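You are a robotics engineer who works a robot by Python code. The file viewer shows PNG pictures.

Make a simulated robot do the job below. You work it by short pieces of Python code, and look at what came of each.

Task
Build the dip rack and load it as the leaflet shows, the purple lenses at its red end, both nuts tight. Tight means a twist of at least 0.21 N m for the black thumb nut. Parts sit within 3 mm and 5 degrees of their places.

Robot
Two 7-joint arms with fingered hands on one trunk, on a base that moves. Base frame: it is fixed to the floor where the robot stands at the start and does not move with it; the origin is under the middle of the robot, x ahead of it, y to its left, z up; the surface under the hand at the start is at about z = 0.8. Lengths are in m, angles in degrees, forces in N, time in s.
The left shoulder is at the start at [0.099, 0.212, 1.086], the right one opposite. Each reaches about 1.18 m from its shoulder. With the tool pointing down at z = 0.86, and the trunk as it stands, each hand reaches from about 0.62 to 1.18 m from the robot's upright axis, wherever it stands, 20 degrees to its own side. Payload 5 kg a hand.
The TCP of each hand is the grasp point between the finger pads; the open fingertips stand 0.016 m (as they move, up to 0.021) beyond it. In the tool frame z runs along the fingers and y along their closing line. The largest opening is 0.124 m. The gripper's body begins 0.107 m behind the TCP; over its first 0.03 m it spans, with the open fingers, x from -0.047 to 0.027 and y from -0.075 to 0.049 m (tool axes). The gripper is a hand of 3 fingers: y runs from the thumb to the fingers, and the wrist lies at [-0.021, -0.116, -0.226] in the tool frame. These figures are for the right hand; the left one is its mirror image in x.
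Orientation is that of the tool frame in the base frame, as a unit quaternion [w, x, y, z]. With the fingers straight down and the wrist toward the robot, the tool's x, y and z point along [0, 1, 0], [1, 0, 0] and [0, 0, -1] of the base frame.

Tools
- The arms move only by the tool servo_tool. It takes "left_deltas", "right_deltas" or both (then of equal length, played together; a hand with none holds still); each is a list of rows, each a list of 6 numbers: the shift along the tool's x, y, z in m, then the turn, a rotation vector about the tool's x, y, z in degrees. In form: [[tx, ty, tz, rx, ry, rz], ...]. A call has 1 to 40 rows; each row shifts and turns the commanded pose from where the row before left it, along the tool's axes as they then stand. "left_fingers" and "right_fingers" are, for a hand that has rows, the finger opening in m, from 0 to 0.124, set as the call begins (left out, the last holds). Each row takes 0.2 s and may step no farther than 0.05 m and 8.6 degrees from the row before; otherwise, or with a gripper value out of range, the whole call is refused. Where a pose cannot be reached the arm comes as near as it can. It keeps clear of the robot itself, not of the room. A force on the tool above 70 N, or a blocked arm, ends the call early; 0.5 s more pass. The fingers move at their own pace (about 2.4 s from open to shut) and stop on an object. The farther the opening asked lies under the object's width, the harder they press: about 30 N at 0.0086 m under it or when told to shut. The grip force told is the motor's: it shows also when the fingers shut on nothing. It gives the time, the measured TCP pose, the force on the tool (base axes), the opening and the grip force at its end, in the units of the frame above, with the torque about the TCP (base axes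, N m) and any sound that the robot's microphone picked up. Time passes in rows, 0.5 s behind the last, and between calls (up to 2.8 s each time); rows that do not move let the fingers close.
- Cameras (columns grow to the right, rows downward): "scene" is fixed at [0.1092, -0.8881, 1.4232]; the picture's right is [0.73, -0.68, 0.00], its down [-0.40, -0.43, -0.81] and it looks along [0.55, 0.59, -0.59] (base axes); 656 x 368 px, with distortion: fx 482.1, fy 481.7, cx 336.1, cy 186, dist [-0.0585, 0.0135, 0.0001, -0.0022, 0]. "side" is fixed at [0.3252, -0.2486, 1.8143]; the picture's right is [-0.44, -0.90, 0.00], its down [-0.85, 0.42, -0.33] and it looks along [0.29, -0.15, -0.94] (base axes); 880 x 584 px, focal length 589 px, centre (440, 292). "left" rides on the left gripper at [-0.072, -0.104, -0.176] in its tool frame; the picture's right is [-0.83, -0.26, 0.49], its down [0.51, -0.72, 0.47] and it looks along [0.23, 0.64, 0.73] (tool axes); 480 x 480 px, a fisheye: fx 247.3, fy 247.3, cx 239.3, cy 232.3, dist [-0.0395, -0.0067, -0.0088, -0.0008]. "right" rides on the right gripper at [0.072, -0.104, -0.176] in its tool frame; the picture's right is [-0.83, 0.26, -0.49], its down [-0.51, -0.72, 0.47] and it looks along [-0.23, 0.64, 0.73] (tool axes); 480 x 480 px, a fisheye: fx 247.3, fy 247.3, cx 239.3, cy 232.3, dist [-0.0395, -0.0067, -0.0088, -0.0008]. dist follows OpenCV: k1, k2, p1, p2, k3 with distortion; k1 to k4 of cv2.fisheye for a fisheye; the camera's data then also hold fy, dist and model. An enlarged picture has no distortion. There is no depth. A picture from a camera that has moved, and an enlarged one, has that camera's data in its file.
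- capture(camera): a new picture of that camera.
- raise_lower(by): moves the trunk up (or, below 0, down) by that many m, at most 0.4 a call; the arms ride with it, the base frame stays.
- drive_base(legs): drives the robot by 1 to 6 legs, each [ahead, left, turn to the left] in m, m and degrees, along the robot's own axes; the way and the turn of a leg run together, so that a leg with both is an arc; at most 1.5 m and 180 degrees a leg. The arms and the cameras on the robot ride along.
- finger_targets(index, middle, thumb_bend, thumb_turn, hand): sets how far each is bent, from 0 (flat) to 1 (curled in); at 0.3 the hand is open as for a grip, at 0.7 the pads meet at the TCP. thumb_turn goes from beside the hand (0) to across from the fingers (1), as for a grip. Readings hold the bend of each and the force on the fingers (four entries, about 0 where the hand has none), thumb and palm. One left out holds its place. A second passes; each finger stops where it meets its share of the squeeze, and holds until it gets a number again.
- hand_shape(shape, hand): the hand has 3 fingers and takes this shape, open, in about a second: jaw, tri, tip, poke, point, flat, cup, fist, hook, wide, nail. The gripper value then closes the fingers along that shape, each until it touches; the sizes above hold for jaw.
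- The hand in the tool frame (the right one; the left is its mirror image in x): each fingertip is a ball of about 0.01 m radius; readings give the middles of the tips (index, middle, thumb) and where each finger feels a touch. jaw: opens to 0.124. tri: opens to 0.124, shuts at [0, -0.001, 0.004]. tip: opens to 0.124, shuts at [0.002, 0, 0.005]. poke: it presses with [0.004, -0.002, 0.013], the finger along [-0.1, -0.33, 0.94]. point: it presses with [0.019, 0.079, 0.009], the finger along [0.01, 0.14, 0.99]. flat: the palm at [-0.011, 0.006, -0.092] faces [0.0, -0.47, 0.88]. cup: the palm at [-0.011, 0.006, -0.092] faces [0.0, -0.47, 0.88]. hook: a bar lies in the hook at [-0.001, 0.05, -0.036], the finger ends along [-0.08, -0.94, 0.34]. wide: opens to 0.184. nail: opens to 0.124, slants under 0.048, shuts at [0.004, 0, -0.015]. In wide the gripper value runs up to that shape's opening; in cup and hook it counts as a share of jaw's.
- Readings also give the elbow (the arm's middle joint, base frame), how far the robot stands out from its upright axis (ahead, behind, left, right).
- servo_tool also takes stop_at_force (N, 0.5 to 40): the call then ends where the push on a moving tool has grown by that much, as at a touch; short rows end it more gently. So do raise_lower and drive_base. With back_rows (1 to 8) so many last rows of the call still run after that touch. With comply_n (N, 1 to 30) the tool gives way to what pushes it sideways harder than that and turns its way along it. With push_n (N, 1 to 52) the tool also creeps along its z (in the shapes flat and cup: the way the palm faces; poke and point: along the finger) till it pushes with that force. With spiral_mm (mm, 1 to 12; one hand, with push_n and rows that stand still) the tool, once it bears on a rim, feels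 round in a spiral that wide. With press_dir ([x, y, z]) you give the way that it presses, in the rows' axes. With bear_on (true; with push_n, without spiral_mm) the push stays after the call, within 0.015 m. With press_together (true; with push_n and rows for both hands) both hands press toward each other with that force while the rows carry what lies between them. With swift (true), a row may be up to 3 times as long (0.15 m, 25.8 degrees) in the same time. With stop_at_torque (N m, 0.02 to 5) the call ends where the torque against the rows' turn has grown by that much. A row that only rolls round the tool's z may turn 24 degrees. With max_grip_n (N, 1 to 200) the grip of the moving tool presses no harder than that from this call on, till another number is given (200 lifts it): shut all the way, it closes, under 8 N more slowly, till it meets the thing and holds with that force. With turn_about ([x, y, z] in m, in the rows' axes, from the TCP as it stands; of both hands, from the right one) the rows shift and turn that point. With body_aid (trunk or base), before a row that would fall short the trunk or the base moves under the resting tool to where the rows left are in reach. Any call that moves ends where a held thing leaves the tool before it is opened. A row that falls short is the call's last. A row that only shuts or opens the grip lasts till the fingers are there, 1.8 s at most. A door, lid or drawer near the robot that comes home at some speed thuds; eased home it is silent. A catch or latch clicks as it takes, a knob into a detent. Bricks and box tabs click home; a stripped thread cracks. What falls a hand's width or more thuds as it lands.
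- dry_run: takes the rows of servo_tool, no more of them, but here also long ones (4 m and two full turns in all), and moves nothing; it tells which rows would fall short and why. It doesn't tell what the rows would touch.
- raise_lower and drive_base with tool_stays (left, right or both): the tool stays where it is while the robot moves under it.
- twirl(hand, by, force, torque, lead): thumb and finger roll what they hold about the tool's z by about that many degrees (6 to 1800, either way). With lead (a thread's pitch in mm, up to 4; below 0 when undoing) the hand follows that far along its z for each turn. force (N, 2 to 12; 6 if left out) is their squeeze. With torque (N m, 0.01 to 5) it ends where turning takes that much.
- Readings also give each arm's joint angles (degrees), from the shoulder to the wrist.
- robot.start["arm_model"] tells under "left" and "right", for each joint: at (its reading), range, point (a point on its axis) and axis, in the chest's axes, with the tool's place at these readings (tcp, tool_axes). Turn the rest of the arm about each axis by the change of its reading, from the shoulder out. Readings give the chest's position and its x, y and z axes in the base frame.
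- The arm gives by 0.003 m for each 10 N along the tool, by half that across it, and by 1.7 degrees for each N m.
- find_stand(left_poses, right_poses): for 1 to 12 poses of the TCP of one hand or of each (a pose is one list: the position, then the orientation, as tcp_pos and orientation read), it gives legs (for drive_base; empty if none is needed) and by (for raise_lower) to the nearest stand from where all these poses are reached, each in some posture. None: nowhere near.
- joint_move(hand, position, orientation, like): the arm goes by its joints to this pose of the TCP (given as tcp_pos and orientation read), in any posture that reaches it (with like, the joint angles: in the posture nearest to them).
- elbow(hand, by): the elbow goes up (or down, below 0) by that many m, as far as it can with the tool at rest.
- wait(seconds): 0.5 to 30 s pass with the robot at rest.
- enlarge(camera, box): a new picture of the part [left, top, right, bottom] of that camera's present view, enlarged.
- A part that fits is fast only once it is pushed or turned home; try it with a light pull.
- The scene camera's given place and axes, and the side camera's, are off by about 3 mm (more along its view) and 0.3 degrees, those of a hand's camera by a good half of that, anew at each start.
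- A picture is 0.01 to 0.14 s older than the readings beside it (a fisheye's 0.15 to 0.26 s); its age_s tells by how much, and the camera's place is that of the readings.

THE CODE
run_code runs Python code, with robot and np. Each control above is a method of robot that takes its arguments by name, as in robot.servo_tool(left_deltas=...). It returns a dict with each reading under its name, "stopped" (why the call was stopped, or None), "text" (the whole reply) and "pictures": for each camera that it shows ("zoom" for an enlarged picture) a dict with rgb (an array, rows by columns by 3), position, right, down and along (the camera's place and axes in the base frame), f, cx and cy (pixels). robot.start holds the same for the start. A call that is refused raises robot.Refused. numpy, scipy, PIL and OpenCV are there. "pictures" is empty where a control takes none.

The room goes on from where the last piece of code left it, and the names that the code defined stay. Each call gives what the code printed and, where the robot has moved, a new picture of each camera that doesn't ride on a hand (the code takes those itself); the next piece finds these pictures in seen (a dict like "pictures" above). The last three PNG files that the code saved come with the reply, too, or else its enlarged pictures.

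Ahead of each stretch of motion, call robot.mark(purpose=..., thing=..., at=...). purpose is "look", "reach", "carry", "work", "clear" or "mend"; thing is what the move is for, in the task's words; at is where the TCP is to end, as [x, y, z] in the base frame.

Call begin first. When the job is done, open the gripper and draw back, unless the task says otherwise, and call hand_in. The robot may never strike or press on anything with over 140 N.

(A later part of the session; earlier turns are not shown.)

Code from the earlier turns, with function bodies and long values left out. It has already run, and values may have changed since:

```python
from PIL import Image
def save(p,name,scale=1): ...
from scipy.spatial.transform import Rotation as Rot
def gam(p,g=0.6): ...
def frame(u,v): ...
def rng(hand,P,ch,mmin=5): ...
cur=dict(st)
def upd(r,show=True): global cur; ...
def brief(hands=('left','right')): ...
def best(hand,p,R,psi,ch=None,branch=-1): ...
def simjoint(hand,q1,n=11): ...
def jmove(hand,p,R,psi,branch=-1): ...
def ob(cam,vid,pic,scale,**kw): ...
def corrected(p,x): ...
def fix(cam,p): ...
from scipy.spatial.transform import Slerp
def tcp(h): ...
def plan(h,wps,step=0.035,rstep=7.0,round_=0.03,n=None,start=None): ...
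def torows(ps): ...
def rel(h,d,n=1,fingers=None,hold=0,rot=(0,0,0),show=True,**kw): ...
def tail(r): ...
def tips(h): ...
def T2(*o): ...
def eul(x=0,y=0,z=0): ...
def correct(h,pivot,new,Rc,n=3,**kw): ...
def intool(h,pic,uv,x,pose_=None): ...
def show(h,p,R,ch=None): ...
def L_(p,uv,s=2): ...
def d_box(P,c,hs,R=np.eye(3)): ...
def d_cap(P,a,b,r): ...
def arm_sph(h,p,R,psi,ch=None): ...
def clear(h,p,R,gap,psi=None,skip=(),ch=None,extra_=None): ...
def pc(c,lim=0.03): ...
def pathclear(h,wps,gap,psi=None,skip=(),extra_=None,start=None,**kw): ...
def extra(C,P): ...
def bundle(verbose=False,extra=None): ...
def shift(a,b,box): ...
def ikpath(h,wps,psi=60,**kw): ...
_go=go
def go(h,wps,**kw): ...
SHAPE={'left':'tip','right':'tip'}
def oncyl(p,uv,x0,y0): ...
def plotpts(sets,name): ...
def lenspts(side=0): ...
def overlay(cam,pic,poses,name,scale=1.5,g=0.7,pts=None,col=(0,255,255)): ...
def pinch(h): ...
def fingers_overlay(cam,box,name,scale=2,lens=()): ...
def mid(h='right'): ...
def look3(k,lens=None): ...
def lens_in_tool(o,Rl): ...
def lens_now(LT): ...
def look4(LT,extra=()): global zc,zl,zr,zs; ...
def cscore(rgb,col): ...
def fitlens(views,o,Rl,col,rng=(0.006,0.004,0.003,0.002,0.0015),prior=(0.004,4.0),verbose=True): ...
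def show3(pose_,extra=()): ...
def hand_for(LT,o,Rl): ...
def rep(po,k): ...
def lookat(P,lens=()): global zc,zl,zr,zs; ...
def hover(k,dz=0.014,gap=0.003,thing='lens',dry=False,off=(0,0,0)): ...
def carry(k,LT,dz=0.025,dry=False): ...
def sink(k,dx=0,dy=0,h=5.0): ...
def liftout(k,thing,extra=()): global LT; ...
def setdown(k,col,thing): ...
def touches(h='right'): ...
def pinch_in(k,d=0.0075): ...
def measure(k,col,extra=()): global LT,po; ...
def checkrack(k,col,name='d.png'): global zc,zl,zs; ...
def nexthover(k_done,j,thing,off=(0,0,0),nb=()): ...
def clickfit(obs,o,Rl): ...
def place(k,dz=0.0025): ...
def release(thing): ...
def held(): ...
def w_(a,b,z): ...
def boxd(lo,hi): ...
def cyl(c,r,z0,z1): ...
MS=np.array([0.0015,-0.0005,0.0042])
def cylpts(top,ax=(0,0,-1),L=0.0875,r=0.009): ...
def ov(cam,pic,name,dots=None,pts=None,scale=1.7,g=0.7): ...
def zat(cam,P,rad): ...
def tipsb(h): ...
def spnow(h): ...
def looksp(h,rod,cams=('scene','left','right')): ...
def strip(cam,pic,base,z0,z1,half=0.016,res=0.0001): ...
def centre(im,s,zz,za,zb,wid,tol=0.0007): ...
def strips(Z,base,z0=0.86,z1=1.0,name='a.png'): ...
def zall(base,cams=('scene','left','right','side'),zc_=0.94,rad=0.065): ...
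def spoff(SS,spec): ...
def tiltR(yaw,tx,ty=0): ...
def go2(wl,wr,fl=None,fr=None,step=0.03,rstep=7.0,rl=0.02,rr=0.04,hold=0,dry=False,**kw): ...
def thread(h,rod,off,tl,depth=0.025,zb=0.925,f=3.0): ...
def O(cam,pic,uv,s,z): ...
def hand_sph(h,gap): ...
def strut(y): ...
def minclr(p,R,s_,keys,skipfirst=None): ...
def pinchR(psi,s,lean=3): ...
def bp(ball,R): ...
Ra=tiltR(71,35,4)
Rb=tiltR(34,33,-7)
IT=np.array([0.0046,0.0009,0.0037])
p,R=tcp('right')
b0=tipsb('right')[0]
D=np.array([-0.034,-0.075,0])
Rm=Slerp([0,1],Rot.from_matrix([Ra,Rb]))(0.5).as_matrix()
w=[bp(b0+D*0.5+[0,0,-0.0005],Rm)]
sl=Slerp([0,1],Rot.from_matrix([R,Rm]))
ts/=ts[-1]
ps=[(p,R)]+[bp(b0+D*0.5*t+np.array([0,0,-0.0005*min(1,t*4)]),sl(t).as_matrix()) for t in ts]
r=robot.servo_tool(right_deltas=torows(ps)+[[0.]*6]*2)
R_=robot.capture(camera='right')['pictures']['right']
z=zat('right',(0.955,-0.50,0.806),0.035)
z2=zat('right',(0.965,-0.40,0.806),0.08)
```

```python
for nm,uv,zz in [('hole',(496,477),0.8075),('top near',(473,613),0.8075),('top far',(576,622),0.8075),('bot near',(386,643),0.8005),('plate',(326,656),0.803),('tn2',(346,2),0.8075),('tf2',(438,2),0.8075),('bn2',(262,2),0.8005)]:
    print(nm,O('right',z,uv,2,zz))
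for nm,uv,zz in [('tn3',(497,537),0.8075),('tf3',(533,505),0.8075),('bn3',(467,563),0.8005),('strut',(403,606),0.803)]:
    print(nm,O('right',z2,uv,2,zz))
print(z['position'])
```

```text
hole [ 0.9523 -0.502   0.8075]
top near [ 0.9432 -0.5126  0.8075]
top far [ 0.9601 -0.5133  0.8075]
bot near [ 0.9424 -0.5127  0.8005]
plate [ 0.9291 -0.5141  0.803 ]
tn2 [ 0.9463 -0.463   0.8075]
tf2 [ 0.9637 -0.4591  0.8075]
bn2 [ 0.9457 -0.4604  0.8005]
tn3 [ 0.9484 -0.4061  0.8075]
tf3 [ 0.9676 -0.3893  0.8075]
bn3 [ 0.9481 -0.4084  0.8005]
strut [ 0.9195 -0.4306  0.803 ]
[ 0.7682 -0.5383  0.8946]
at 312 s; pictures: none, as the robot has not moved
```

```python
def bx(y): return 0.9523+(y+0.502)*0.056
def mc(ball,R,skip=('table',)):
    c=clear('right',*bp(ball,R),0,skip=skip);k=min(c,key=lambda k:c[k][0]);return c[k][0],k
res=[]
for ys in (-0.46,-0.45,-0.44):
    s0=np.array([bx(ys),ys,0.8165]);dy=-0.586+0.513;s1=np.array([bx(ys+dy)-0.001,ys+dy,0.8165])
    bestl=[]
    for yaw in range(10,91,8):
        for tx in range(4,41,4):
            for ty in range(-8,41,4):
                R=tiltR(yaw,tx,ty);a=mc(s0,R)[0]
                if a<0.008: continue
                b=mc(s1,R)[0];bestl.append((round(min(a,b),4),round(a,4),round(b,4),yaw,tx,ty))
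    bestl.sort(reverse=True);print(ys,bestl[:8])
```

```text
-0.46 [(np.float64(0.0106), np.float64(0.0115), np.float64(0.0106), 74, 8, 0), (np.float64(0.0106), np.float64(0.0106), np.float64(0.0117), 74, 4, 0), (np.float64(0.0099), np.float64(0.0179), np.float64(0.0099), 82, 8, 0), (np.float64(0.0095), np.float64(0.0113), np.float64(0.0095), 74, 12, 0), (np.float64(0.0094), np.float64(0.0174), np.float64(0.0094), 90, 12, 0), (np.float64(0.0093), np.float64(0.0093), np.float64(0.0144), 82, 4, -4), (np.float64(0.0093), np.float64(0.0093), np.float64(0.0108), 82, 4, 0), (np.float64(0.009), np.float64(0.0157), np.float64(0.009), 82, 12, 0)]
-0.45 [(np.float64(0.0139), np.float64(0.0186), np.float64(0.0139), 82, 8, 4), (np.float64(0.0132), np.float64(0.0187), np.float64(0.0132), 82, 12, 4), (np.float64(0.0132), np.float64(0.018), np.float64(0.0132), 90, 12, 4), (np.float64(0.0132), np.float64(0.0132), np.float64(0.0145), 82, 8, 0), (np.float64(0.0132), np.float64(0.0132), np.float64(0.0135), 74, 16, 4), (np.float64(0.0131), np.float64(0.0131), np.float64(0.0142), 74, 12, 4), (np.float64(0.0128), np.float64(0.0128), np.float64(0.0151), 74, 4, 4), (np.float64(0.0127), np.float64(0.0127), np.float64(0.0139), 90, 12, 0)]
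-0.44 [(np.float64(0.0156), np.float64(0.0201), np.float64(0.0156), 74, 12, 12), (np.float64(0.0155), np.float64(0.02), np.float64(0.0155), 74, 8, 12), (np.float64(0.0154), np.float64(0.0178), np.float64(0.0154), 74, 4, 12), (np.float64(0.0152), np.float64(0.0202), np.float64(0.0152), 74, 16, 12), (np.float64(0.015), np.float64(0.0154), np.float64(0.015), 82, 20, 8), (np.float64(0.0149), np.float64(0.0195), np.float64(0.0149), 82, 12, 12), (np.float64(0.0149), np.float64(0.0194), np.float64(0.0149), 82, 16, 8), (np.float64(0.0149), np.float64(0.0194), np.float64(0.0149), 82, 8, 12)]
at 312 s; pictures: none, as the robot has not moved
```

```python
dy=-0.586+0.513
for ys in (-0.445,-0.435,-0.425):
    s0=np.array([bx(ys),ys,0.8165]);s1=np.array([bx(ys+dy)-0.001,ys+dy,0.8165])
    bestl=[]
    for yaw in range(42,100,6):
        for tx in range(8,41,4):
            for ty in range(4,45,4):
                R=tiltR(yaw,tx,ty);d=R.T@[0,0,-1]
                if d[1]>-0.45: continue
                a=mc(s0,R)
                if a[0]<0.008: continue
                b=mc(s1,R);bestl.append((round(float(min(a[0],b[0])),4),round(float(a[0]),4),a[1],round(float(b[0]),4),b[1],yaw,tx,ty,d.round(2).tolist()))
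    bestl.sort(reverse=True);print(ys)
    for b in bestl[:6]: print('   ',b)
```

```text
-0.445
    (0.007, 0.0091, 'leaflet', 0.007, 'handle', 54, 24, 16, [0.15, -0.45, 0.88])
    (0.0059, 0.009, 'leaflet', 0.0059, 'handle', 48, 20, 20, [0.01, -0.47, 0.88])
    (0.0058, 0.0081, 'leaflet', 0.0058, 'handle', 54, 28, 16, [0.2, -0.49, 0.85])
    (0.0045, 0.0082, 'leaflet', 0.0045, 'handle', 42, 16, 24, [-0.13, -0.46, 0.88])
    (0.0044, 0.0083, 'leaflet', 0.0044, 'handle', 48, 24, 20, [0.06, -0.51, 0.86])
    (0.004, 0.0099, 'leaflet', 0.004, 'handle', 60, 28, 16, [0.25, -0.46, 0.85])
-0.435
    (0.0084, 0.0084, 'leaflet', 0.0097, 'handle', 60, 20, 20, [0.11, -0.46, 0.88])
    (0.0073, 0.0081, 'leaflet', 0.0073, 'handle', 54, 16, 24, [-0.04, -0.48, 0.88])
    (0.0068, 0.0131, 'leaflet', 0.0068, 'handle', 66, 24, 20, [0.21, -0.47, 0.86])
    (0.0065, 0.014, 'wall', 0.0065, 'handle', 54, 8, 28, [-0.18, -0.45, 0.87])
    (0.0061, 0.0205, 'plate', 0.0061, 'handle', 66, 16, 24, [0.06, -0.47, 0.88])
    (0.0061, 0.0159, 'leaflet', 0.0061, 'handle', 60, 16, 24, [0.01, -0.48, 0.88])
-0.425
    (0.0136, 0.02, 'strutR', 0.0136, 'handle', 72, 16, 24, [0.11, -0.46, 0.88])
    (0.0136, 0.0158, 'leaflet', 0.0136, 'handle', 66, 16, 24, [0.06, -0.47, 0.88])
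    (0.0129, 0.0207, 'strutR', 0.0129, 'handle', 78, 16, 24, [0.16, -0.45, 0.88])
    (0.0121, 0.0174, 'strutR', 0.0121, 'handle', 78, 20, 24, [0.22, -0.46, 0.86])
    (0.0121, 0.0158, 'wall', 0.0121, 'handle', 60, 8, 28, [-0.13, -0.47, 0.87])
    (0.0114, 0.0119, 'leaflet', 0.0114, 'handle', 66, 20, 24, [0.12, -0.5, 0.86])
at 312 s; pictures: none, as the robot has not moved
```

```python
print(MS)
SHAPE['right']='tip'
for yg in (-0.46,-0.445,-0.43,-0.41,-0.39):
    L=[]
    for s in range(36,72,3):
        for psi in (-9,-6,-3,0,3):
            for lean in (0,3,6):
                R=pinchR(psi,s,lean);p=np.array([bx(yg),yg,0.8115])-R@np.array(MS)
                c=clear('right',p,R,0.028,skip=('table','plate'));k=min(c,key=lambda k:c[k][0])
                L.append((round(float(c[k][0]),4),s,psi,lean,pc(c,0.03)))
    L.sort(reverse=True);print(yg)
    for l in L[:4]: print('   ',l)
    print('  psi-3 lean3:',[l for l in L if l[2]==-3 and l[3]==3][:2])
SHAPE['right']='poke'
```

```text
[ 0.0015 -0.0005  0.0042]
-0.46
    (0.0078, 48, -3, 0, 'wall 8(middle2.0), handle 9(palm2.0), leaflet 9(cam2.0), strutR 23(thumb0.0)')
    (0.0068, 48, 0, 3, 'handle 7(palm2.0), wall 8(middle2.0), leaflet 11(cam2.0), strutR 24(thumb0.0)')
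    (0.0055, 45, 3, 3, 'wall 5(middle2.0), leaflet 7(cam2.0), handle 15(palm2.0), strutR 25(thumb0.0)')
    (0.0054, 48, 3, 3, 'wall 5(middle2.0), handle 7(palm2.0), leaflet 17(cam2.0), strutR 25(thumb0.0)')
  psi-3 lean3: [(0.0052, 48, -3, 3, 'leaflet 5(cam2.0), handle 7(palm2.0), wall 10(middle2.0), strutR 22(thumb0.0)'), (-0.0008, 51, -3, 3, 'handle -1(palm2.0), wall 10(middle2.0), leaflet 14(cam2.0), strutR 22(thumb0.0)')]
-0.445
    (0.0045, 51, 0, 0, 'wall 5(middle2.0), handle 6(palm2.2), leaflet 9(cam2.0), strutR 12(thumb0.0)')
    (0.004, 51, 0, 3, 'handle 4(palm2.2), leaflet 5(cam2.0), wall 7(middle2.0), strutR 11(thumb0.0)')
    (0.0033, 51, -3, 0, 'leaflet 3(cam2.0), handle 6(palm2.2), wall 7(middle2.0), strutR 11(thumb0.0)')
    (0.0032, 51, 3, 3, 'handle 3(palm2.2), wall 5(middle2.0), leaflet 11(cam2.0), strutR 12(thumb0.0)')
  psi-3 lean3: [(-0.0012, 51, -3, 3, 'leaflet -1(cam2.0), handle 5(palm2.2), wall 10(middle2.0), strutR 10(thumb0.0)'), (-0.0034, 54, -3, 3, 'handle -3(palm2.2), leaflet 7(cam2.0), wall 10(middle2.0), strutR 10(thumb0.0)')]
-0.43
    (0.0022, 54, 0, 0, 'handle 2(palm2.8), strutR 4(thumb0.2), leaflet 4(cam2.0), wall 4(middle2.0)')
    (0.0008, 54, 3, 0, 'wall 1(middle3.0), handle 1(palm2.8), strutR 4(thumb0.0), leaflet 10(cam2.0)')
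    (0.0008, 51, 3, 0, 'leaflet 1(cam2.0), wall 1(middle3.0), strutR 4(thumb0.0), handle 10(palm2.8)')
    (-0.0004, 54, 3, 3, 'handle -0(palm2.8), strutR 3(thumb0.2), wall 4(middle2.0), leaflet 5(cam2.0)')
  psi-3 lean3: [(-0.0078, 57, -3, 3, 'handle -8(palm3.2), leaflet 0(cam2.0), strutR 2(thumb0.2), wall 9(middle2.0)'), (-0.0079, 54, -3, 3, 'leaflet -8(cam2.0), strutR 2(thumb0.2), handle 2(palm3.2), wall 9(middle2.0)')]
-0.41
    (-0.0037, 57, 3, 0, 'handle -4(palm3.5), strutR -2(thumb1.0), wall -0(middle3.0), leaflet 2(cam2.0)')
    (-0.0055, 57, 0, 0, 'leaflet -5(cam2.0), strutR -4(thumb1.0), handle -3(palm3.5), wall 3(middle2.0)')
    (-0.0065, 57, 3, 3, 'handle -6(palm3.5), leaflet -5(cam2.0), strutR -4(thumb1.0), wall 2(middle2.0)')
    (-0.0065, 54, 3, 0, 'leaflet -6(cam2.0), strutR -2(thumb1.0), wall -0(middle3.0), handle 6(palm3.5)')
  psi-3 lean3: [(-0.014, 39, -3, 3, 'leaflet -14(cam1.2), strutR -8(thumb1.5), wall 7(middle2.0)'), (-0.0154, 42, -3, 3, 'leaflet -15(cam1.2), strutR -7(thumb1.2), wall 7(middle2.0)')]
-0.39
    (-0.0063, 57, 3, 0, 'leaflet -6(cam2.0), strutR -6(thumb1.5), wall -1(middle3.0), handle -1(palm3.8)')
    (-0.0096, 54, 3, 0, 'leaflet -10(cam2.0), strutR -6(thumb1.8), wall -1(middle3.0), handle 10(palm3.8)')
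    (-0.0117, 60, 0, 0, 'handle -12(palm4.0), leaflet -8(cam2.0), strutR -8(thumb1.5), wall 1(middle2.0)')
    (-0.0117, 57, 0, 0, 'leaflet -12(cam2.0), strutR -9(thumb1.8), handle -0(palm4.0), wall 1(middle2.0)')
  psi-3 lean3: [(-0.0175, 45, -3, 3, 'leaflet -17(cam1.5), strutR -15(thumb2.0), wall 6(middle2.0)'), (-0.0187, 48, -3, 3, 'leaflet -19(cam1.5), strutR -15(thumb2.0), wall 6(middle2.0)')]
at 312 s; pictures: none, as the robot has not moved
```

```python
ys=-0.425;Rc=tiltR(72,16,24);s0=np.array([bx(ys),ys,0.8165]);s1=np.array([bx(ys+dy)-0.001,ys+dy,0.8165])
b=tipsb('right')[0]
for mid in [([0.968,-0.485,0.832],tiltR(62,27,8)),([0.966,-0.48,0.835],tiltR(66,26,8))]:
    w=[bp(*mid),bp(s0+[0.001,-0.004,0.014],Rc),bp(s0+[0,0,0.005],Rc)]
    pathclear('right',w,0,skip=('table',))
go('right',w+[bp(s0,Rc),bp(s1,Rc)],dry=True)
pathclear('right',[bp(s1,Rc)],0,skip=('table',),start=bp(s0,Rc))
```

```text
leaflet 16(cam2.0@0), plate 16(thumb1.0@0), strutR 21(thumb0.5@13), wall 23(middle2.0@5)
leaflet 16(cam2.0@0), plate 16(thumb1.0@0), strutR 21(thumb0.5@14), wall 26(middle2.0@6)
9 every row is in reach
right fingertips at the last pose, as now bent (base frame): [[0.952, -0.498, 0.815], [0.95, -0.533, 0.868], [0.932, -0.521, 0.86]]
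handle 14(thumb2.8@8), plate 17(index0.0@8), strutR 20(thumb0.2@0), leaflet 26(cam2.0@0), wall 29(middle2.0@0), foot 40(thumb2.0@8)
at 312 s; pictures: scene, side
```

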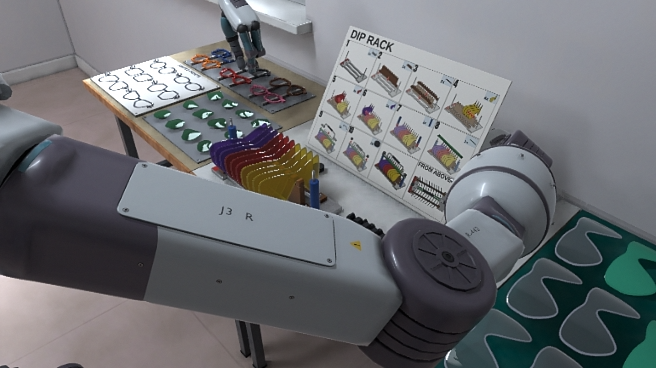

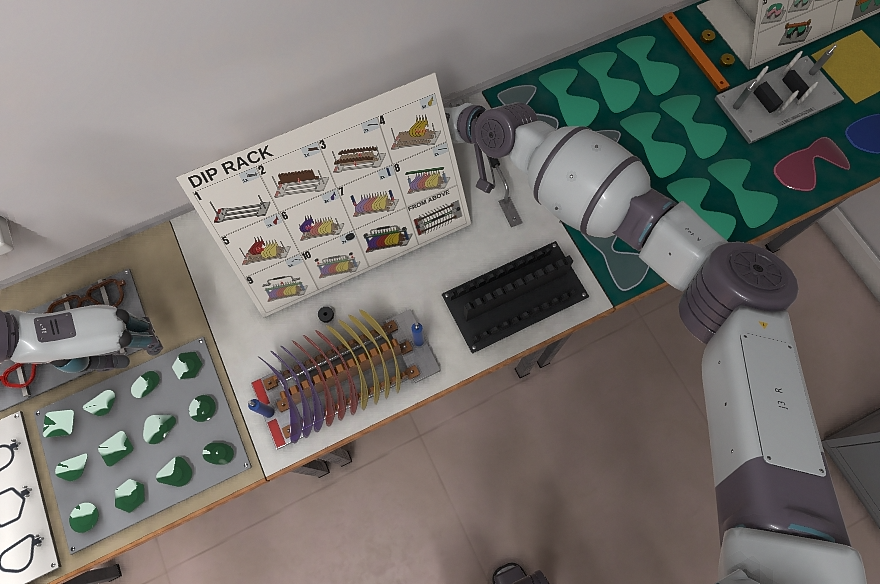

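```python
robot.mark(purpose='reach',thing='green bar',at=bp(s0,Rc)[0].round(4).tolist())
w=[bp([0.968,-0.485,0.833],tiltR(62,27,8)),bp(s0+[0.001,-0.006,0.015],Rc),bp(s0+[0,0,0.006],Rc)]
r=_go('right',w,step=0.02,rstep=5,round_=0.012);tips('right')
assert np.linalg.norm(tipsb('right')[0]-(s0+[0,0,0.006]))<0.004 and np.linalg.norm(cur['right_contact_force'])<2.5
b=tipsb('right')[0]
r=rel('right',[s0[0]-b[0],0,0.8135-b[2]],n=4,stop_at_force=2.5);tips('right')
R_=robot.capture(camera='right')['pictures']['right'];ov('right',R_,'c.png',pts=[(0.9523,-0.502,0.8075),tipsb('right')[0]],scale=2)
z=zat('right',tipsb('right')[0],0.05);Image.fromarray(gam(z,0.6)).resize((960,960),Image.LANCZOS).save('b.png')
```

```text
t 314.0 stopped: None | base [-0.0308, -0.218, 0.3] chest [0.0207, -0.2171, 1.2603] 26.2
right [0.9584, -0.4297, 0.8248] [0.101, 0.184, 0.952, 0.225] F [1.5, 0.5, -0.3] M [0.02, -0.02, 0.0] gap 0.0002 grip 0.1 poke
    q [89.2, 23.6, -52.2, 28.9, 122.6, -62.1, -95.0] elbow [0.4499, -0.5915, 1.0641]
right tips tool [[0.0043, 0.0008, 0.0033], [-0.0129, -0.0051, -0.0576], [0.0088, -0.0036, -0.0499]] 
   base [[0.9556, -0.426, 0.8218], [0.9528, -0.4616, 0.8744], [0.9356, -0.4487, 0.866]] forces [0.0, 0.0, 0.0, 0.0, 0.0, 0.1]
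t 315.5 stopped: stopped in row 4 (right hand): the force on the tool changed by as much as was asked; the commanded pose now lies on the row's line, as far along as the tool got | base [-0.0308, -0.218, 0.3] chest [0.0206, -0.2166, 1.2603] 26.2
right [0.96, -0.4292, 0.8206] [0.101, 0.184, 0.952, 0.224] F [-0.7, 0.1, 1.8] M [0.04, 0.01, -0.01] gap 0.0002 grip 0.0 poke
    q [89.1, 23.1, -51.9, 27.9, 122.5, -62.3, -95.6] elbow [0.4538, -0.5893, 1.0649]
   >> ["stopped in row 4 (right hand): the force on the tool changed by as much as was asked; the commanded pose now lies on the row's line, as far along as the tool got", 'right_touch: [[0.0043, -0.0022, 0.0107], -, -]']
right tips tool [[0.0043, 0.0008, 0.0033], [-0.0129, -0.0051, -0.0576], [0.0088, -0.0036, -0.0499]] 
   base [[0.9572, -0.4256, 0.8176], [0.9544, -0.461, 0.8703], [0.9372, -0.4481, 0.8618]] forces [1.4, 0.1, 0.0, 0.0, 0.0, 0.1]
at 315 s; pictures: scene, side, c.png, b.png
```

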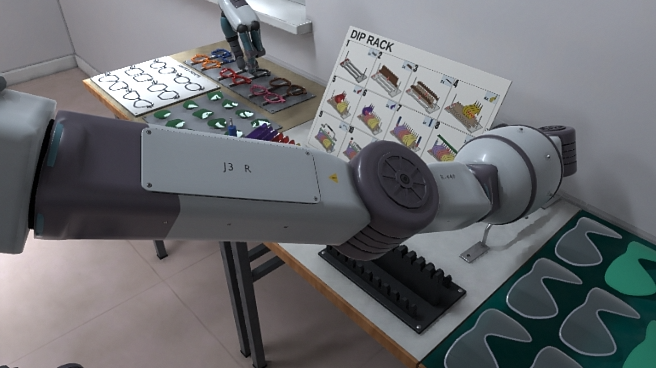

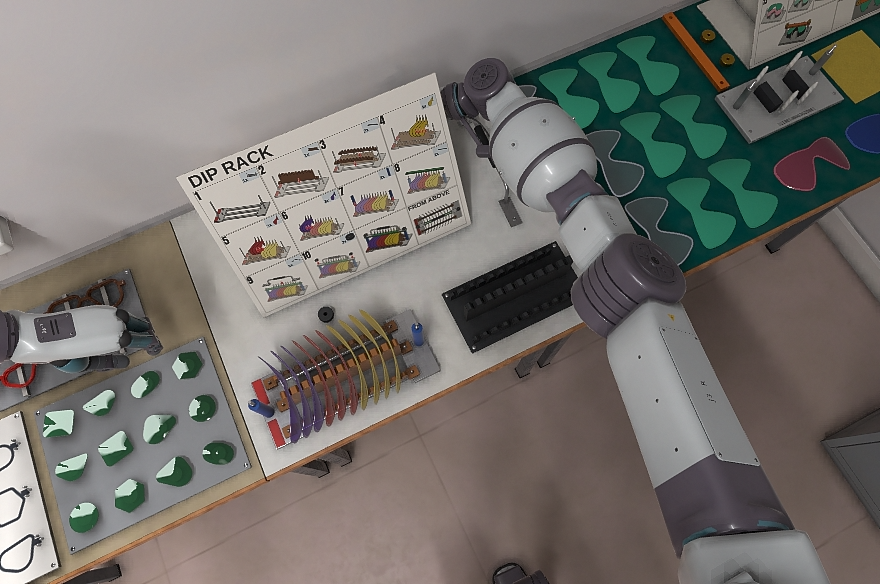

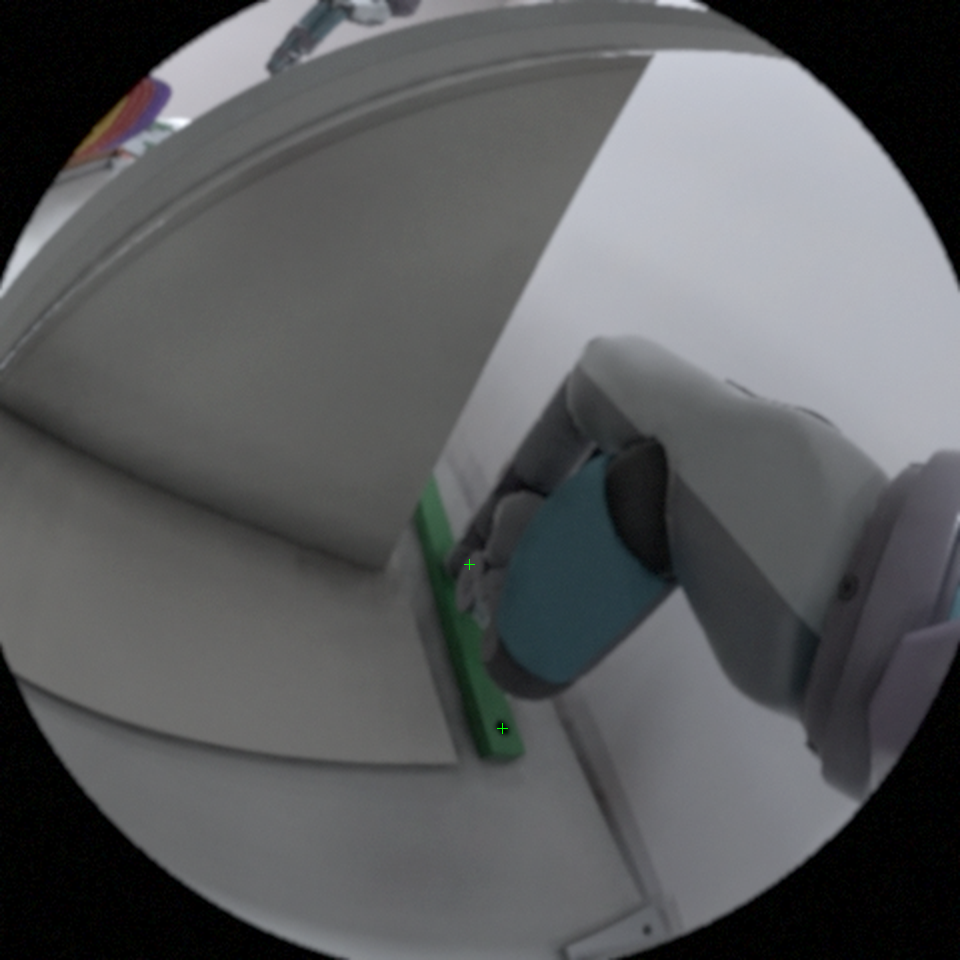

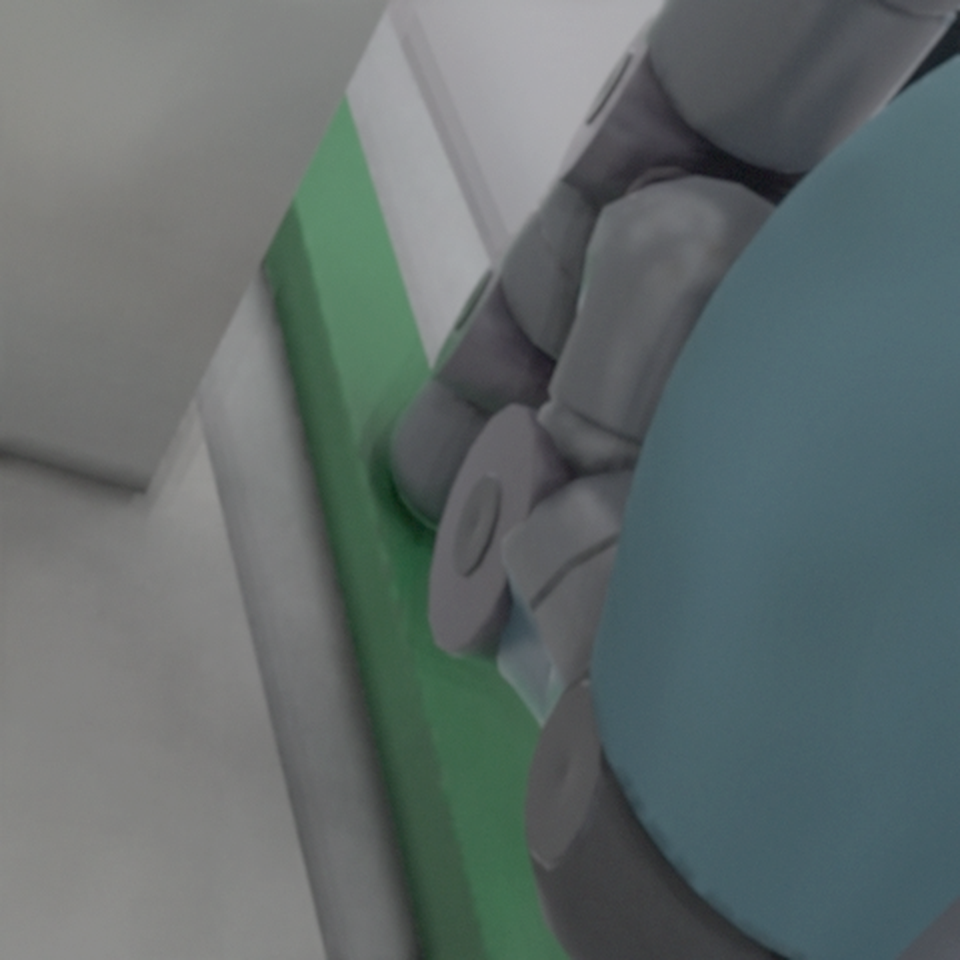

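```python
p,R=tcp('right');D=np.array([-0.0065,-0.073,0])
robot.mark(purpose='work',thing='green bar',at=(p+D).round(4).tolist())
ts=np.cumsum([0,0,0.3,0.7,1,1,1,1,1,1,1,0.7,0.3,0,0]);ts/=ts[-1]
ps=[(p,R)]+[(p+D*t,R) for t in ts]
r=robot.servo_tool(right_deltas=torows(ps),push_n=4,press_dir=(R.T@[0,0,-1.]).tolist());upd(r,False);brief(['right']);tail(r);tips('right')
R_=robot.capture(camera='right')['pictures']['right'];ov('right',R_,'c.png',pts=[(0.9523,-0.502,0.8075),(0.9523-0.006,-0.575,0.8075),tipsb('right')[0]],scale=2)
z=zat('right',(0.95,-0.55,0.805),0.06);Image.fromarray(gam(z,0.6)).resize((960,960),Image.LANCZOS).save('b.png')
```

```text
t 318.7 stopped: None | base [-0.0308, -0.2179, 0.3] chest [0.0204, -0.2163, 1.2604] 26.2
right [0.9523, -0.5008, 0.8182] [0.101, 0.184, 0.952, 0.225] F [0.6, -0.3, 3.9] M [0.03, -0.01, 0.02] gap 0.0002 grip 0.0 poke
    q [92.8, 21.8, -48.5, 13.5, 122.1, -71.1, -104.0] elbow [0.4653, -0.5832, 1.0902]
   >> ['right_touch: [[0.0054, -0.0003, 0.0102], -, -]']
right tips tool [[0.0043, 0.0008, 0.0033], [-0.0129, -0.0051, -0.0576], [0.0082, -0.0047, -0.0495]] 
   base [[0.9495, -0.4971, 0.8152], [0.9467, -0.5327, 0.8678], [0.9298, -0.5208, 0.8586]] forces [4.3, 0.0, 0.0, 0.0, 0.0, 0.1]
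at 319 s; pictures: scene, side, c.png, b.png
```

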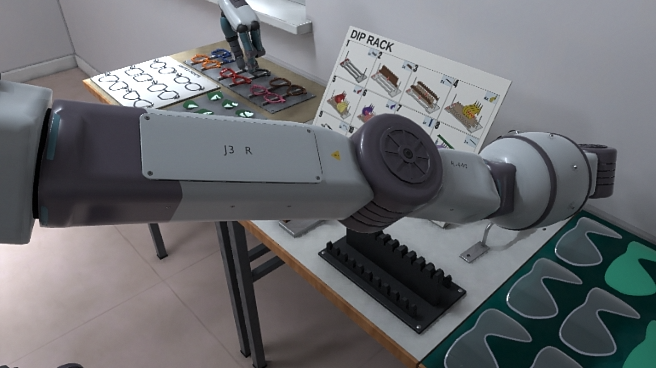

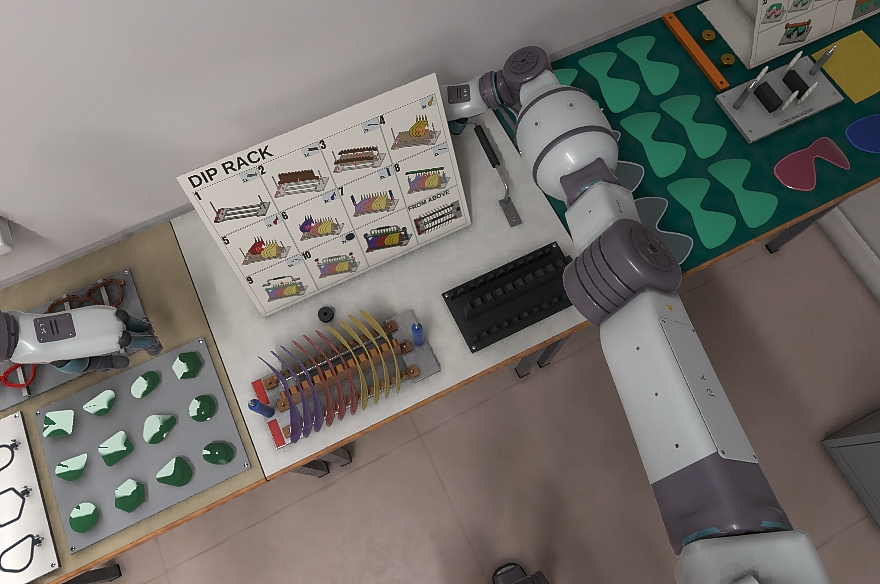

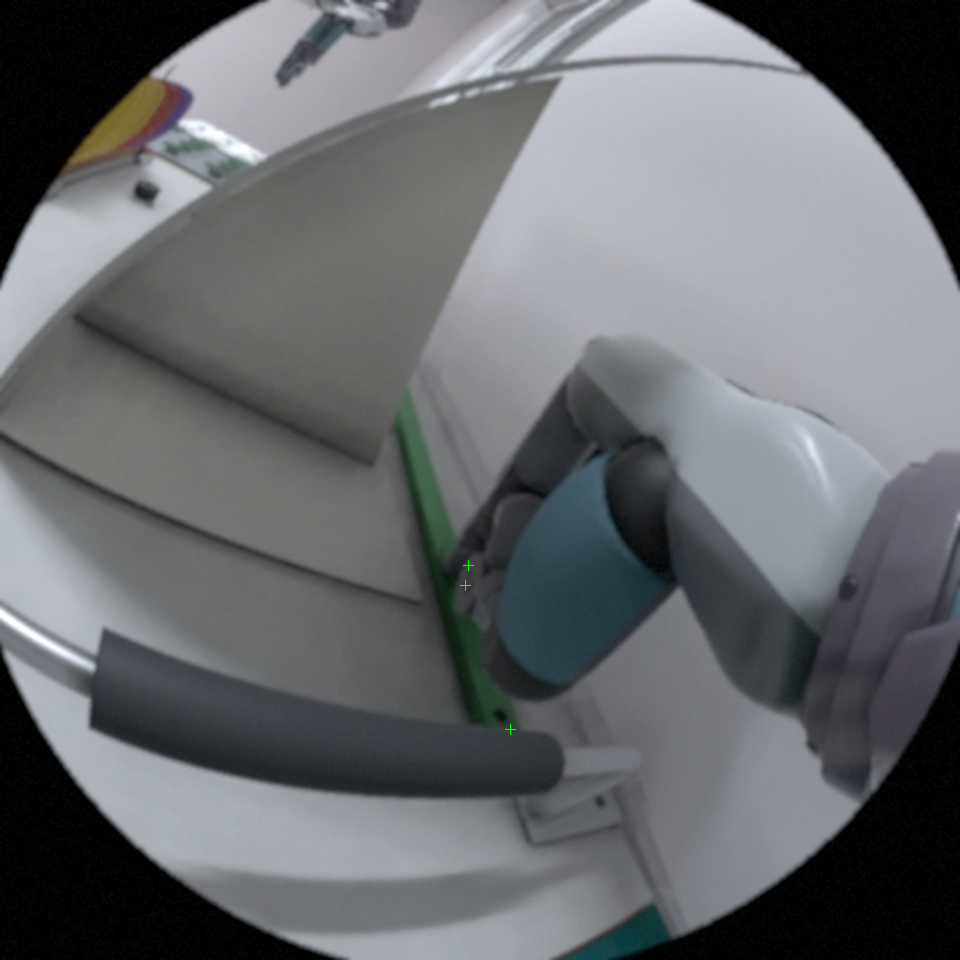

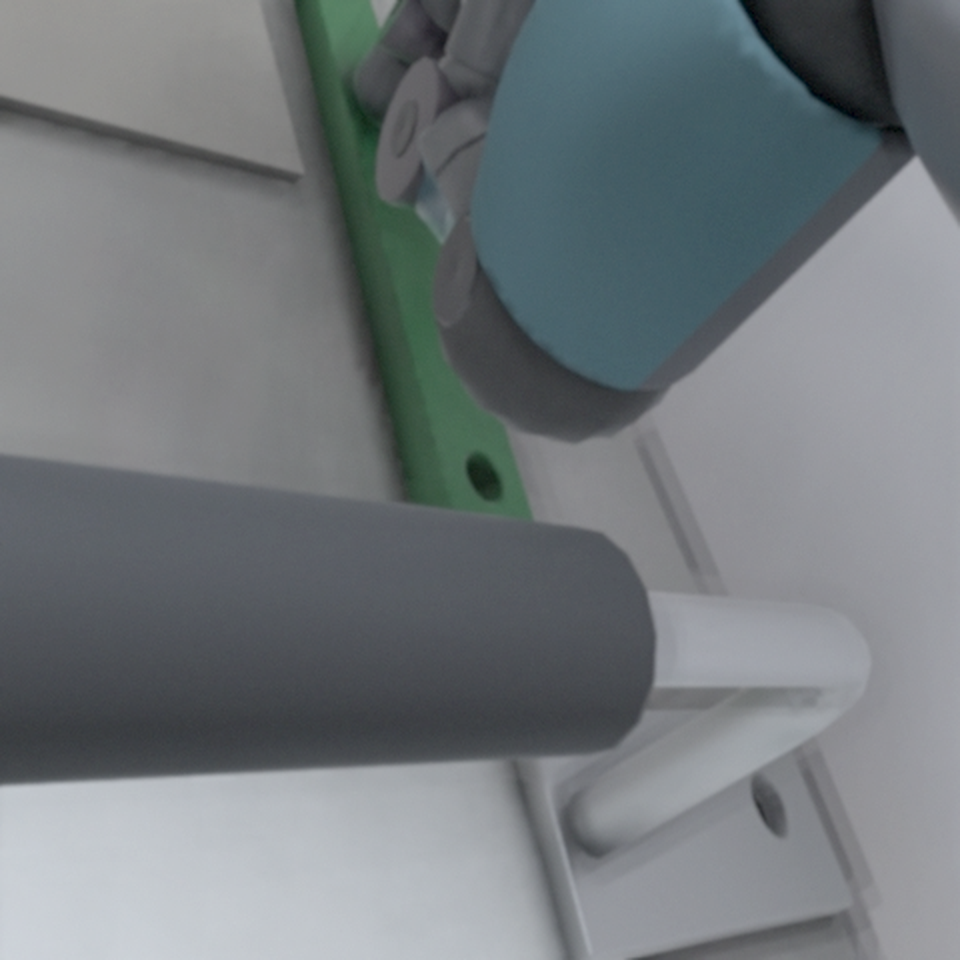

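```python
for nm,uv,zz in [('hole',(484,477),0.8075),('tf',(533,520),0.8075),('tf',(505,425),0.8075),('bn',(408,500),0.8005),('bn2',(296,2),0.8005),('tf2',(370,2),0.8075),('plate',(303,175),0.803),('foot hole',(769,806),0.804)]:
    print(nm,O('right',z,uv,2,zz))
z2=zat('right',(0.957,-0.40,0.806),0.06);Image.fromarray(gam(z2,0.6)).resize((960,960),Image.LANCZOS).save('b.png')
```

```text
hole [ 0.9443 -0.5694  0.8075]
tf [ 0.9523 -0.5755  0.8075]
tf [ 0.9536 -0.561   0.8075]
bn [ 0.9346 -0.5695  0.8005]
bn2 [ 0.9422 -0.4636  0.8005]
tf2 [ 0.9587 -0.4631  0.8075]
plate [ 0.9278 -0.5153  0.803 ]
foot hole [ 0.988  -0.6131  0.804 ]
at 319 s; pictures: b.png
```

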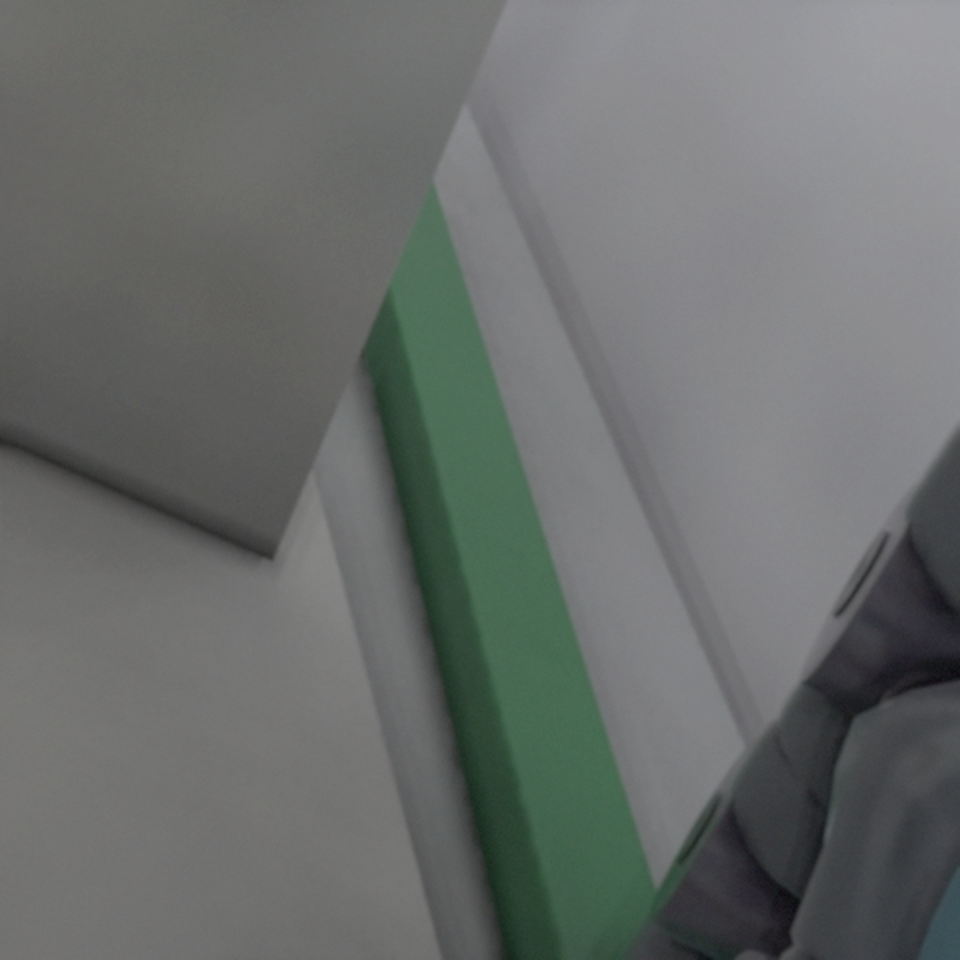

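```python
for nm,uv,zz in [('tf',(436,186),0.8075),('tn',(390,290),0.8075),('bn',(366,365),0.8005),('tn',(562,958),0.8075),('bn',(506,958),0.8005),('tf',(655,890),0.8075)]:
    print(nm,O('right',z2,uv,2,zz))
p,R=tcp('right');b0=tipsb('right')[0];IT=np.array(cur['right_fingertips'][0]);D=np.array([-0.0007,-0.0095,0])
R2=eul(0,-3,0)@R
sl=Slerp([0,1],Rot.from_matrix([R,R2]))
ps=[(p,R)]+[bp(b0+D*t,sl(t).as_matrix()) for t in (0.25,0.7,1.0)]
print(robot.dry_run(right_deltas=torows(ps))['text']);print(pc(clear('right',*ps[-1],0,skip=('table',))))
```

```text
tf [ 0.9686 -0.3085  0.8075]
tn [ 0.9481 -0.3576  0.8075]
bn [ 0.9465 -0.369   0.8005]
tn [ 0.94   -0.4878  0.8075]
bn [ 0.94   -0.4818  0.8005]
tf [ 0.9585 -0.4714  0.8075]
every row is in reach
right fingertips at the last pose, as now bent (base frame): [[0.95, -0.507, 0.813], [0.945, -0.542, 0.865], [0.927, -0.531, 0.856]]
handle 3(thumb2.8), plate 14(index0.0)
at 319 s; pictures: scene, side
```

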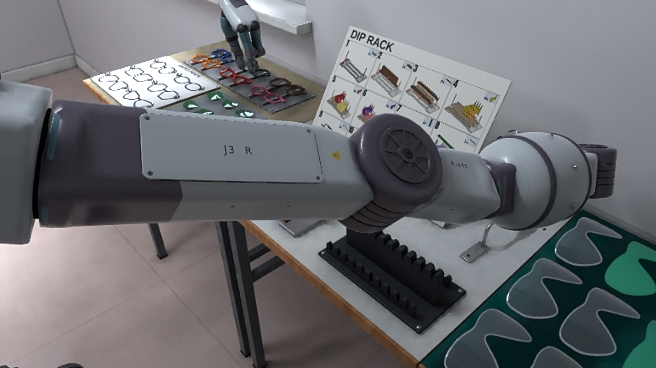

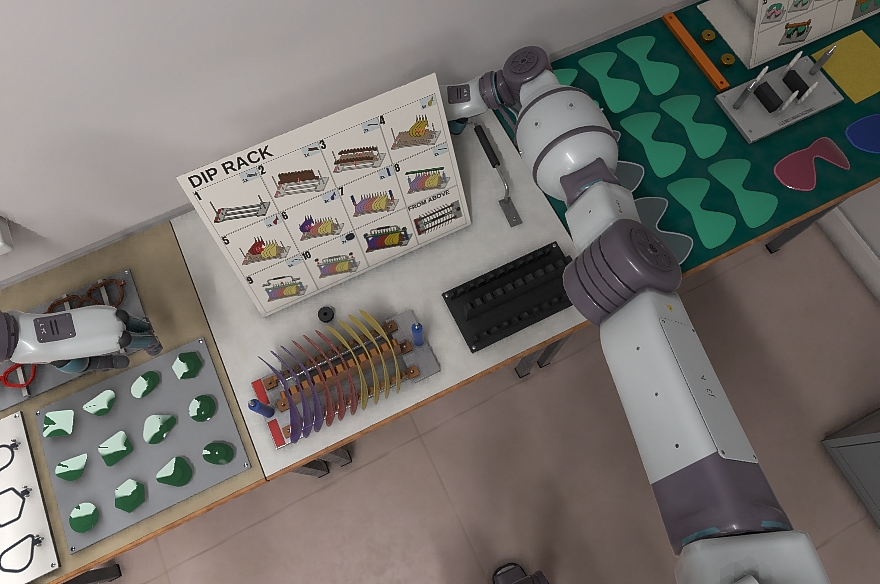

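```python
R2=eul(-6,-2,0)@R
sl=Slerp([0,1],Rot.from_matrix([R,R2]))
ps=[(p,R)]+[bp(b0+D*t,sl(t).as_matrix()) for t in (0.25,0.7,1.0)]
t=robot.dry_run(right_deltas=torows(ps))['text'];print(t);c=clear('right',*ps[-1],0,skip=('table',));print(pc(c))
if 'every row' in t and c['handle'][0]>0.009:
    robot.mark(purpose='work',thing='green bar',at=ps[-1][0].round(4).tolist())
    r=robot.servo_tool(right_deltas=torows(ps)+[[0.]*6]*2,push_n=4,press_dir=(R2.T@[0,0,-1.]).tolist());upd(r,False);brief(['right']);tail(r);tips('right')
    z=zat('right',(0.95,-0.55,0.805),0.06);Image.fromarray(gam(z,0.6)).resize((960,960),Image.LANCZOS).save('b.png')
```

```text
every row is in reach
right fingertips at the last pose, as now bent (base frame): [[0.95, -0.507, 0.813], [0.945, -0.537, 0.869], [0.928, -0.527, 0.859]]
handle 13(thumb2.5), plate 14(index0.0)
t 320.2 stopped: None | base [-0.0308, -0.218, 0.3] chest [0.0209, -0.2166, 1.2593] 26.2
right [0.9504, -0.5098, 0.8192] [0.127, 0.173, 0.96, 0.179] F [0.2, 0.4, 4.2] M [0.02, -0.01, 0.0] gap 0.0002 grip 0.1 poke
    q [89.2, 27.5, -50.7, 28.6, 118.3, -64.4, -98.4] elbow [0.4394, -0.624, 1.0716]
   >> ['left_mean force: [0.01, 0.05, -0.03]', 'right_mean force: [-0.11, 0.47, 4.83]', 'right_touch: [[0.007, 0.0032, 0.0132], -, -]']
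right tips tool [[0.0034, 0.003, 0.0039], [-0.0129, -0.0051, -0.0576], [0.0093, -0.0039, -0.0504]] 
   base [[0.9494, -0.5047, 0.8162], [0.943, -0.5364, 0.8716], [0.9254, -0.5248, 0.8615]] forces [4.6, 0.0, 0.1, 0.0, 0.0, 0.1]
at 320 s; pictures: scene, side, b.png
```

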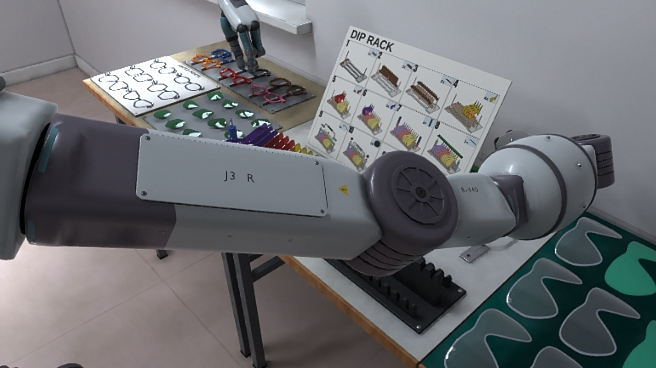

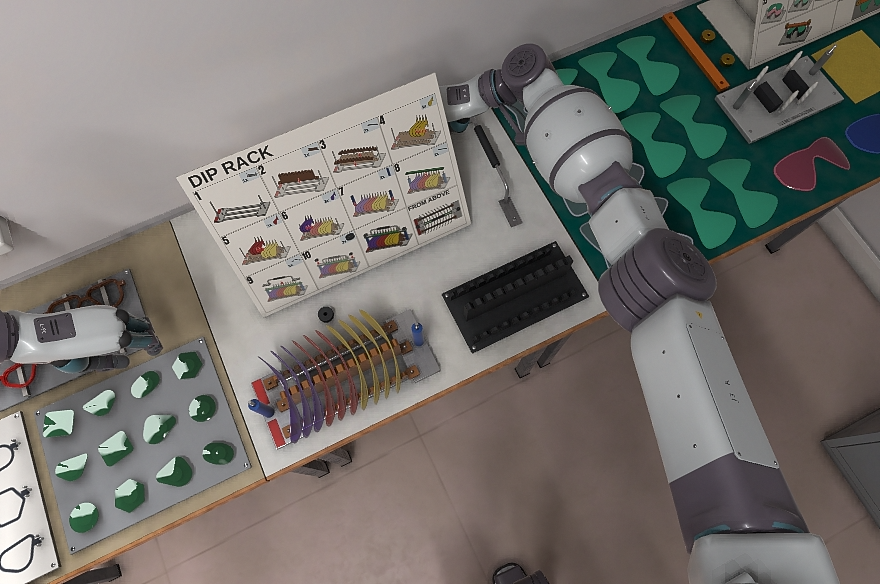

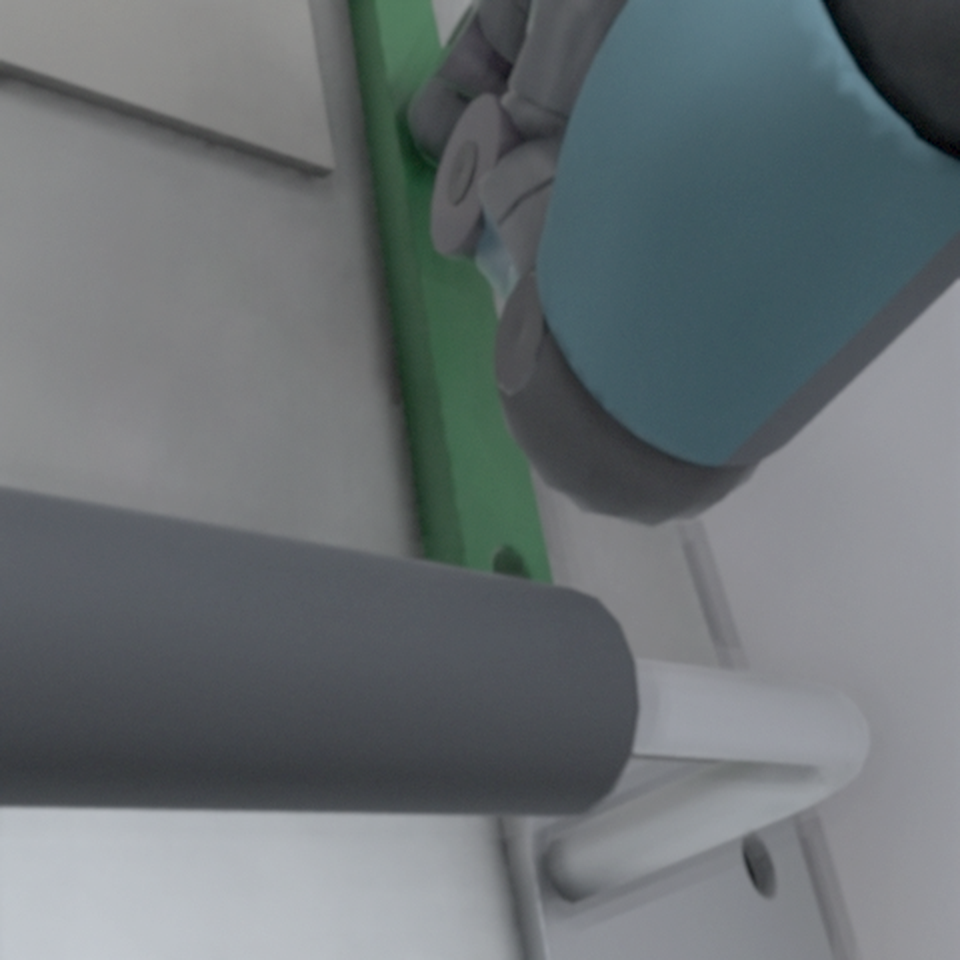

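```python
for nm,uv,zz in [('hole',(511,571),0.8075),('tf',(553,583),0.8075),('bn',(424,558),0.8005),('bn2',(350,2),0.8005),('tf2',(431,2),0.8075),('plate',(333,171),0.803),('foot hole',(759,866),0.804)]:
    print(nm,O('right',z,uv,2,zz))
def bx(y): return 0.9452+(y+0.577)*0.058
SHAPE['right']='tip'
for yg in (-0.522,-0.527):
    L=[]
    for s in range(24,48,2):
        for psi in (-3.3,):
            for lean in (0,3):
                R=pinchR(psi,s,lean);p=np.array([bx(yg),yg,0.8115])-R@np.array(MS)
                c=clear('right',p,R,0.028,skip=('table','plate'));k=min(c,key=lambda k:c[k][0])
                L.append((round(float(c[k][0]),4),s,psi,lean,pc(c,0.03)))
    L.sort(reverse=True);print(yg)
    for l in L[:5]: print('   ',l)
for P,Rm in [((0.925,-0.55,0.895),tiltR(45,16,24)),((0.93,-0.54,0.885),tiltR(50,14,22)),((0.92,-0.55,0.89),tiltR(30,10,28)),((0.91,-0.55,0.89),pinchR(0,32,3))]:
    print(P,pc(clear('right',P,Rm,0.124),0.04),'|',pc(clear('right',P,Rm,0.03),0.04))
SHAPE['right']='poke'
```

```text
hole [ 0.9454 -0.578   0.8075]
tf [ 0.9539 -0.5793  0.8075]
bn [ 0.9362 -0.5742  0.8005]
bn2 [ 0.9438 -0.4692  0.8005]
tf2 [ 0.9607 -0.4671  0.8075]
plate [ 0.9285 -0.5152  0.803 ]
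foot hole [ 0.9887 -0.6135  0.804 ]
-0.522
    (0.0165, 34, -3.3, 3, 'wall 17(middle2.0), handle 17(palm0.2), leaflet 25(cam2.0)')
    (0.0164, 32, -3.3, 3, 'wall 16(middle2.0), leaflet 19(cam2.0), handle 20(palm0.2)')
    (0.014, 36, -3.3, 0, 'wall 14(middle2.0), handle 15(palm0.5)')
    (0.014, 34, -3.3, 0, 'wall 14(middle2.0), handle 18(palm0.5), leaflet 26(cam2.0)')
    (0.0139, 32, -3.3, 0, 'wall 14(middle2.0), leaflet 20(cam2.0), handle 21(palm0.5)')
-0.527
    (0.0167, 32, -3.3, 3, 'wall 17(middle2.0), handle 19(palm0.2), leaflet 23(cam2.0)')
    (0.0167, 30, -3.3, 3, 'wall 17(middle2.0), leaflet 18(cam2.0), handle 22(palm0.2)')
    (0.0156, 34, -3.3, 3, 'handle 16(palm0.2), wall 17(middle2.0), leaflet 29(cam2.0)')
    (0.0143, 36, -3.3, 0, 'wall 14(middle2.0), handle 15(palm0.5)')
    (0.0142, 34, -3.3, 0, 'wall 14(middle2.0), handle 17(palm0.2)')
(0.925, -0.55, 0.895) handle -3(thumb0.0), wall 32(index0.0) | handle 31(thumb0.8)
(0.93, -0.54, 0.885) handle -0(thumb0.2), wall 31(index0.0), table 40(thumb0.0) | handle 31(thumb1.0)
(0.92, -0.55, 0.89) handle 10(thumb0.0), wall 24(index0.0) | handle 33(thumb0.8)
(0.91, -0.55, 0.89) wall 23(index0.0) |
at 320 s; pictures: none, as the robot has not moved
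```

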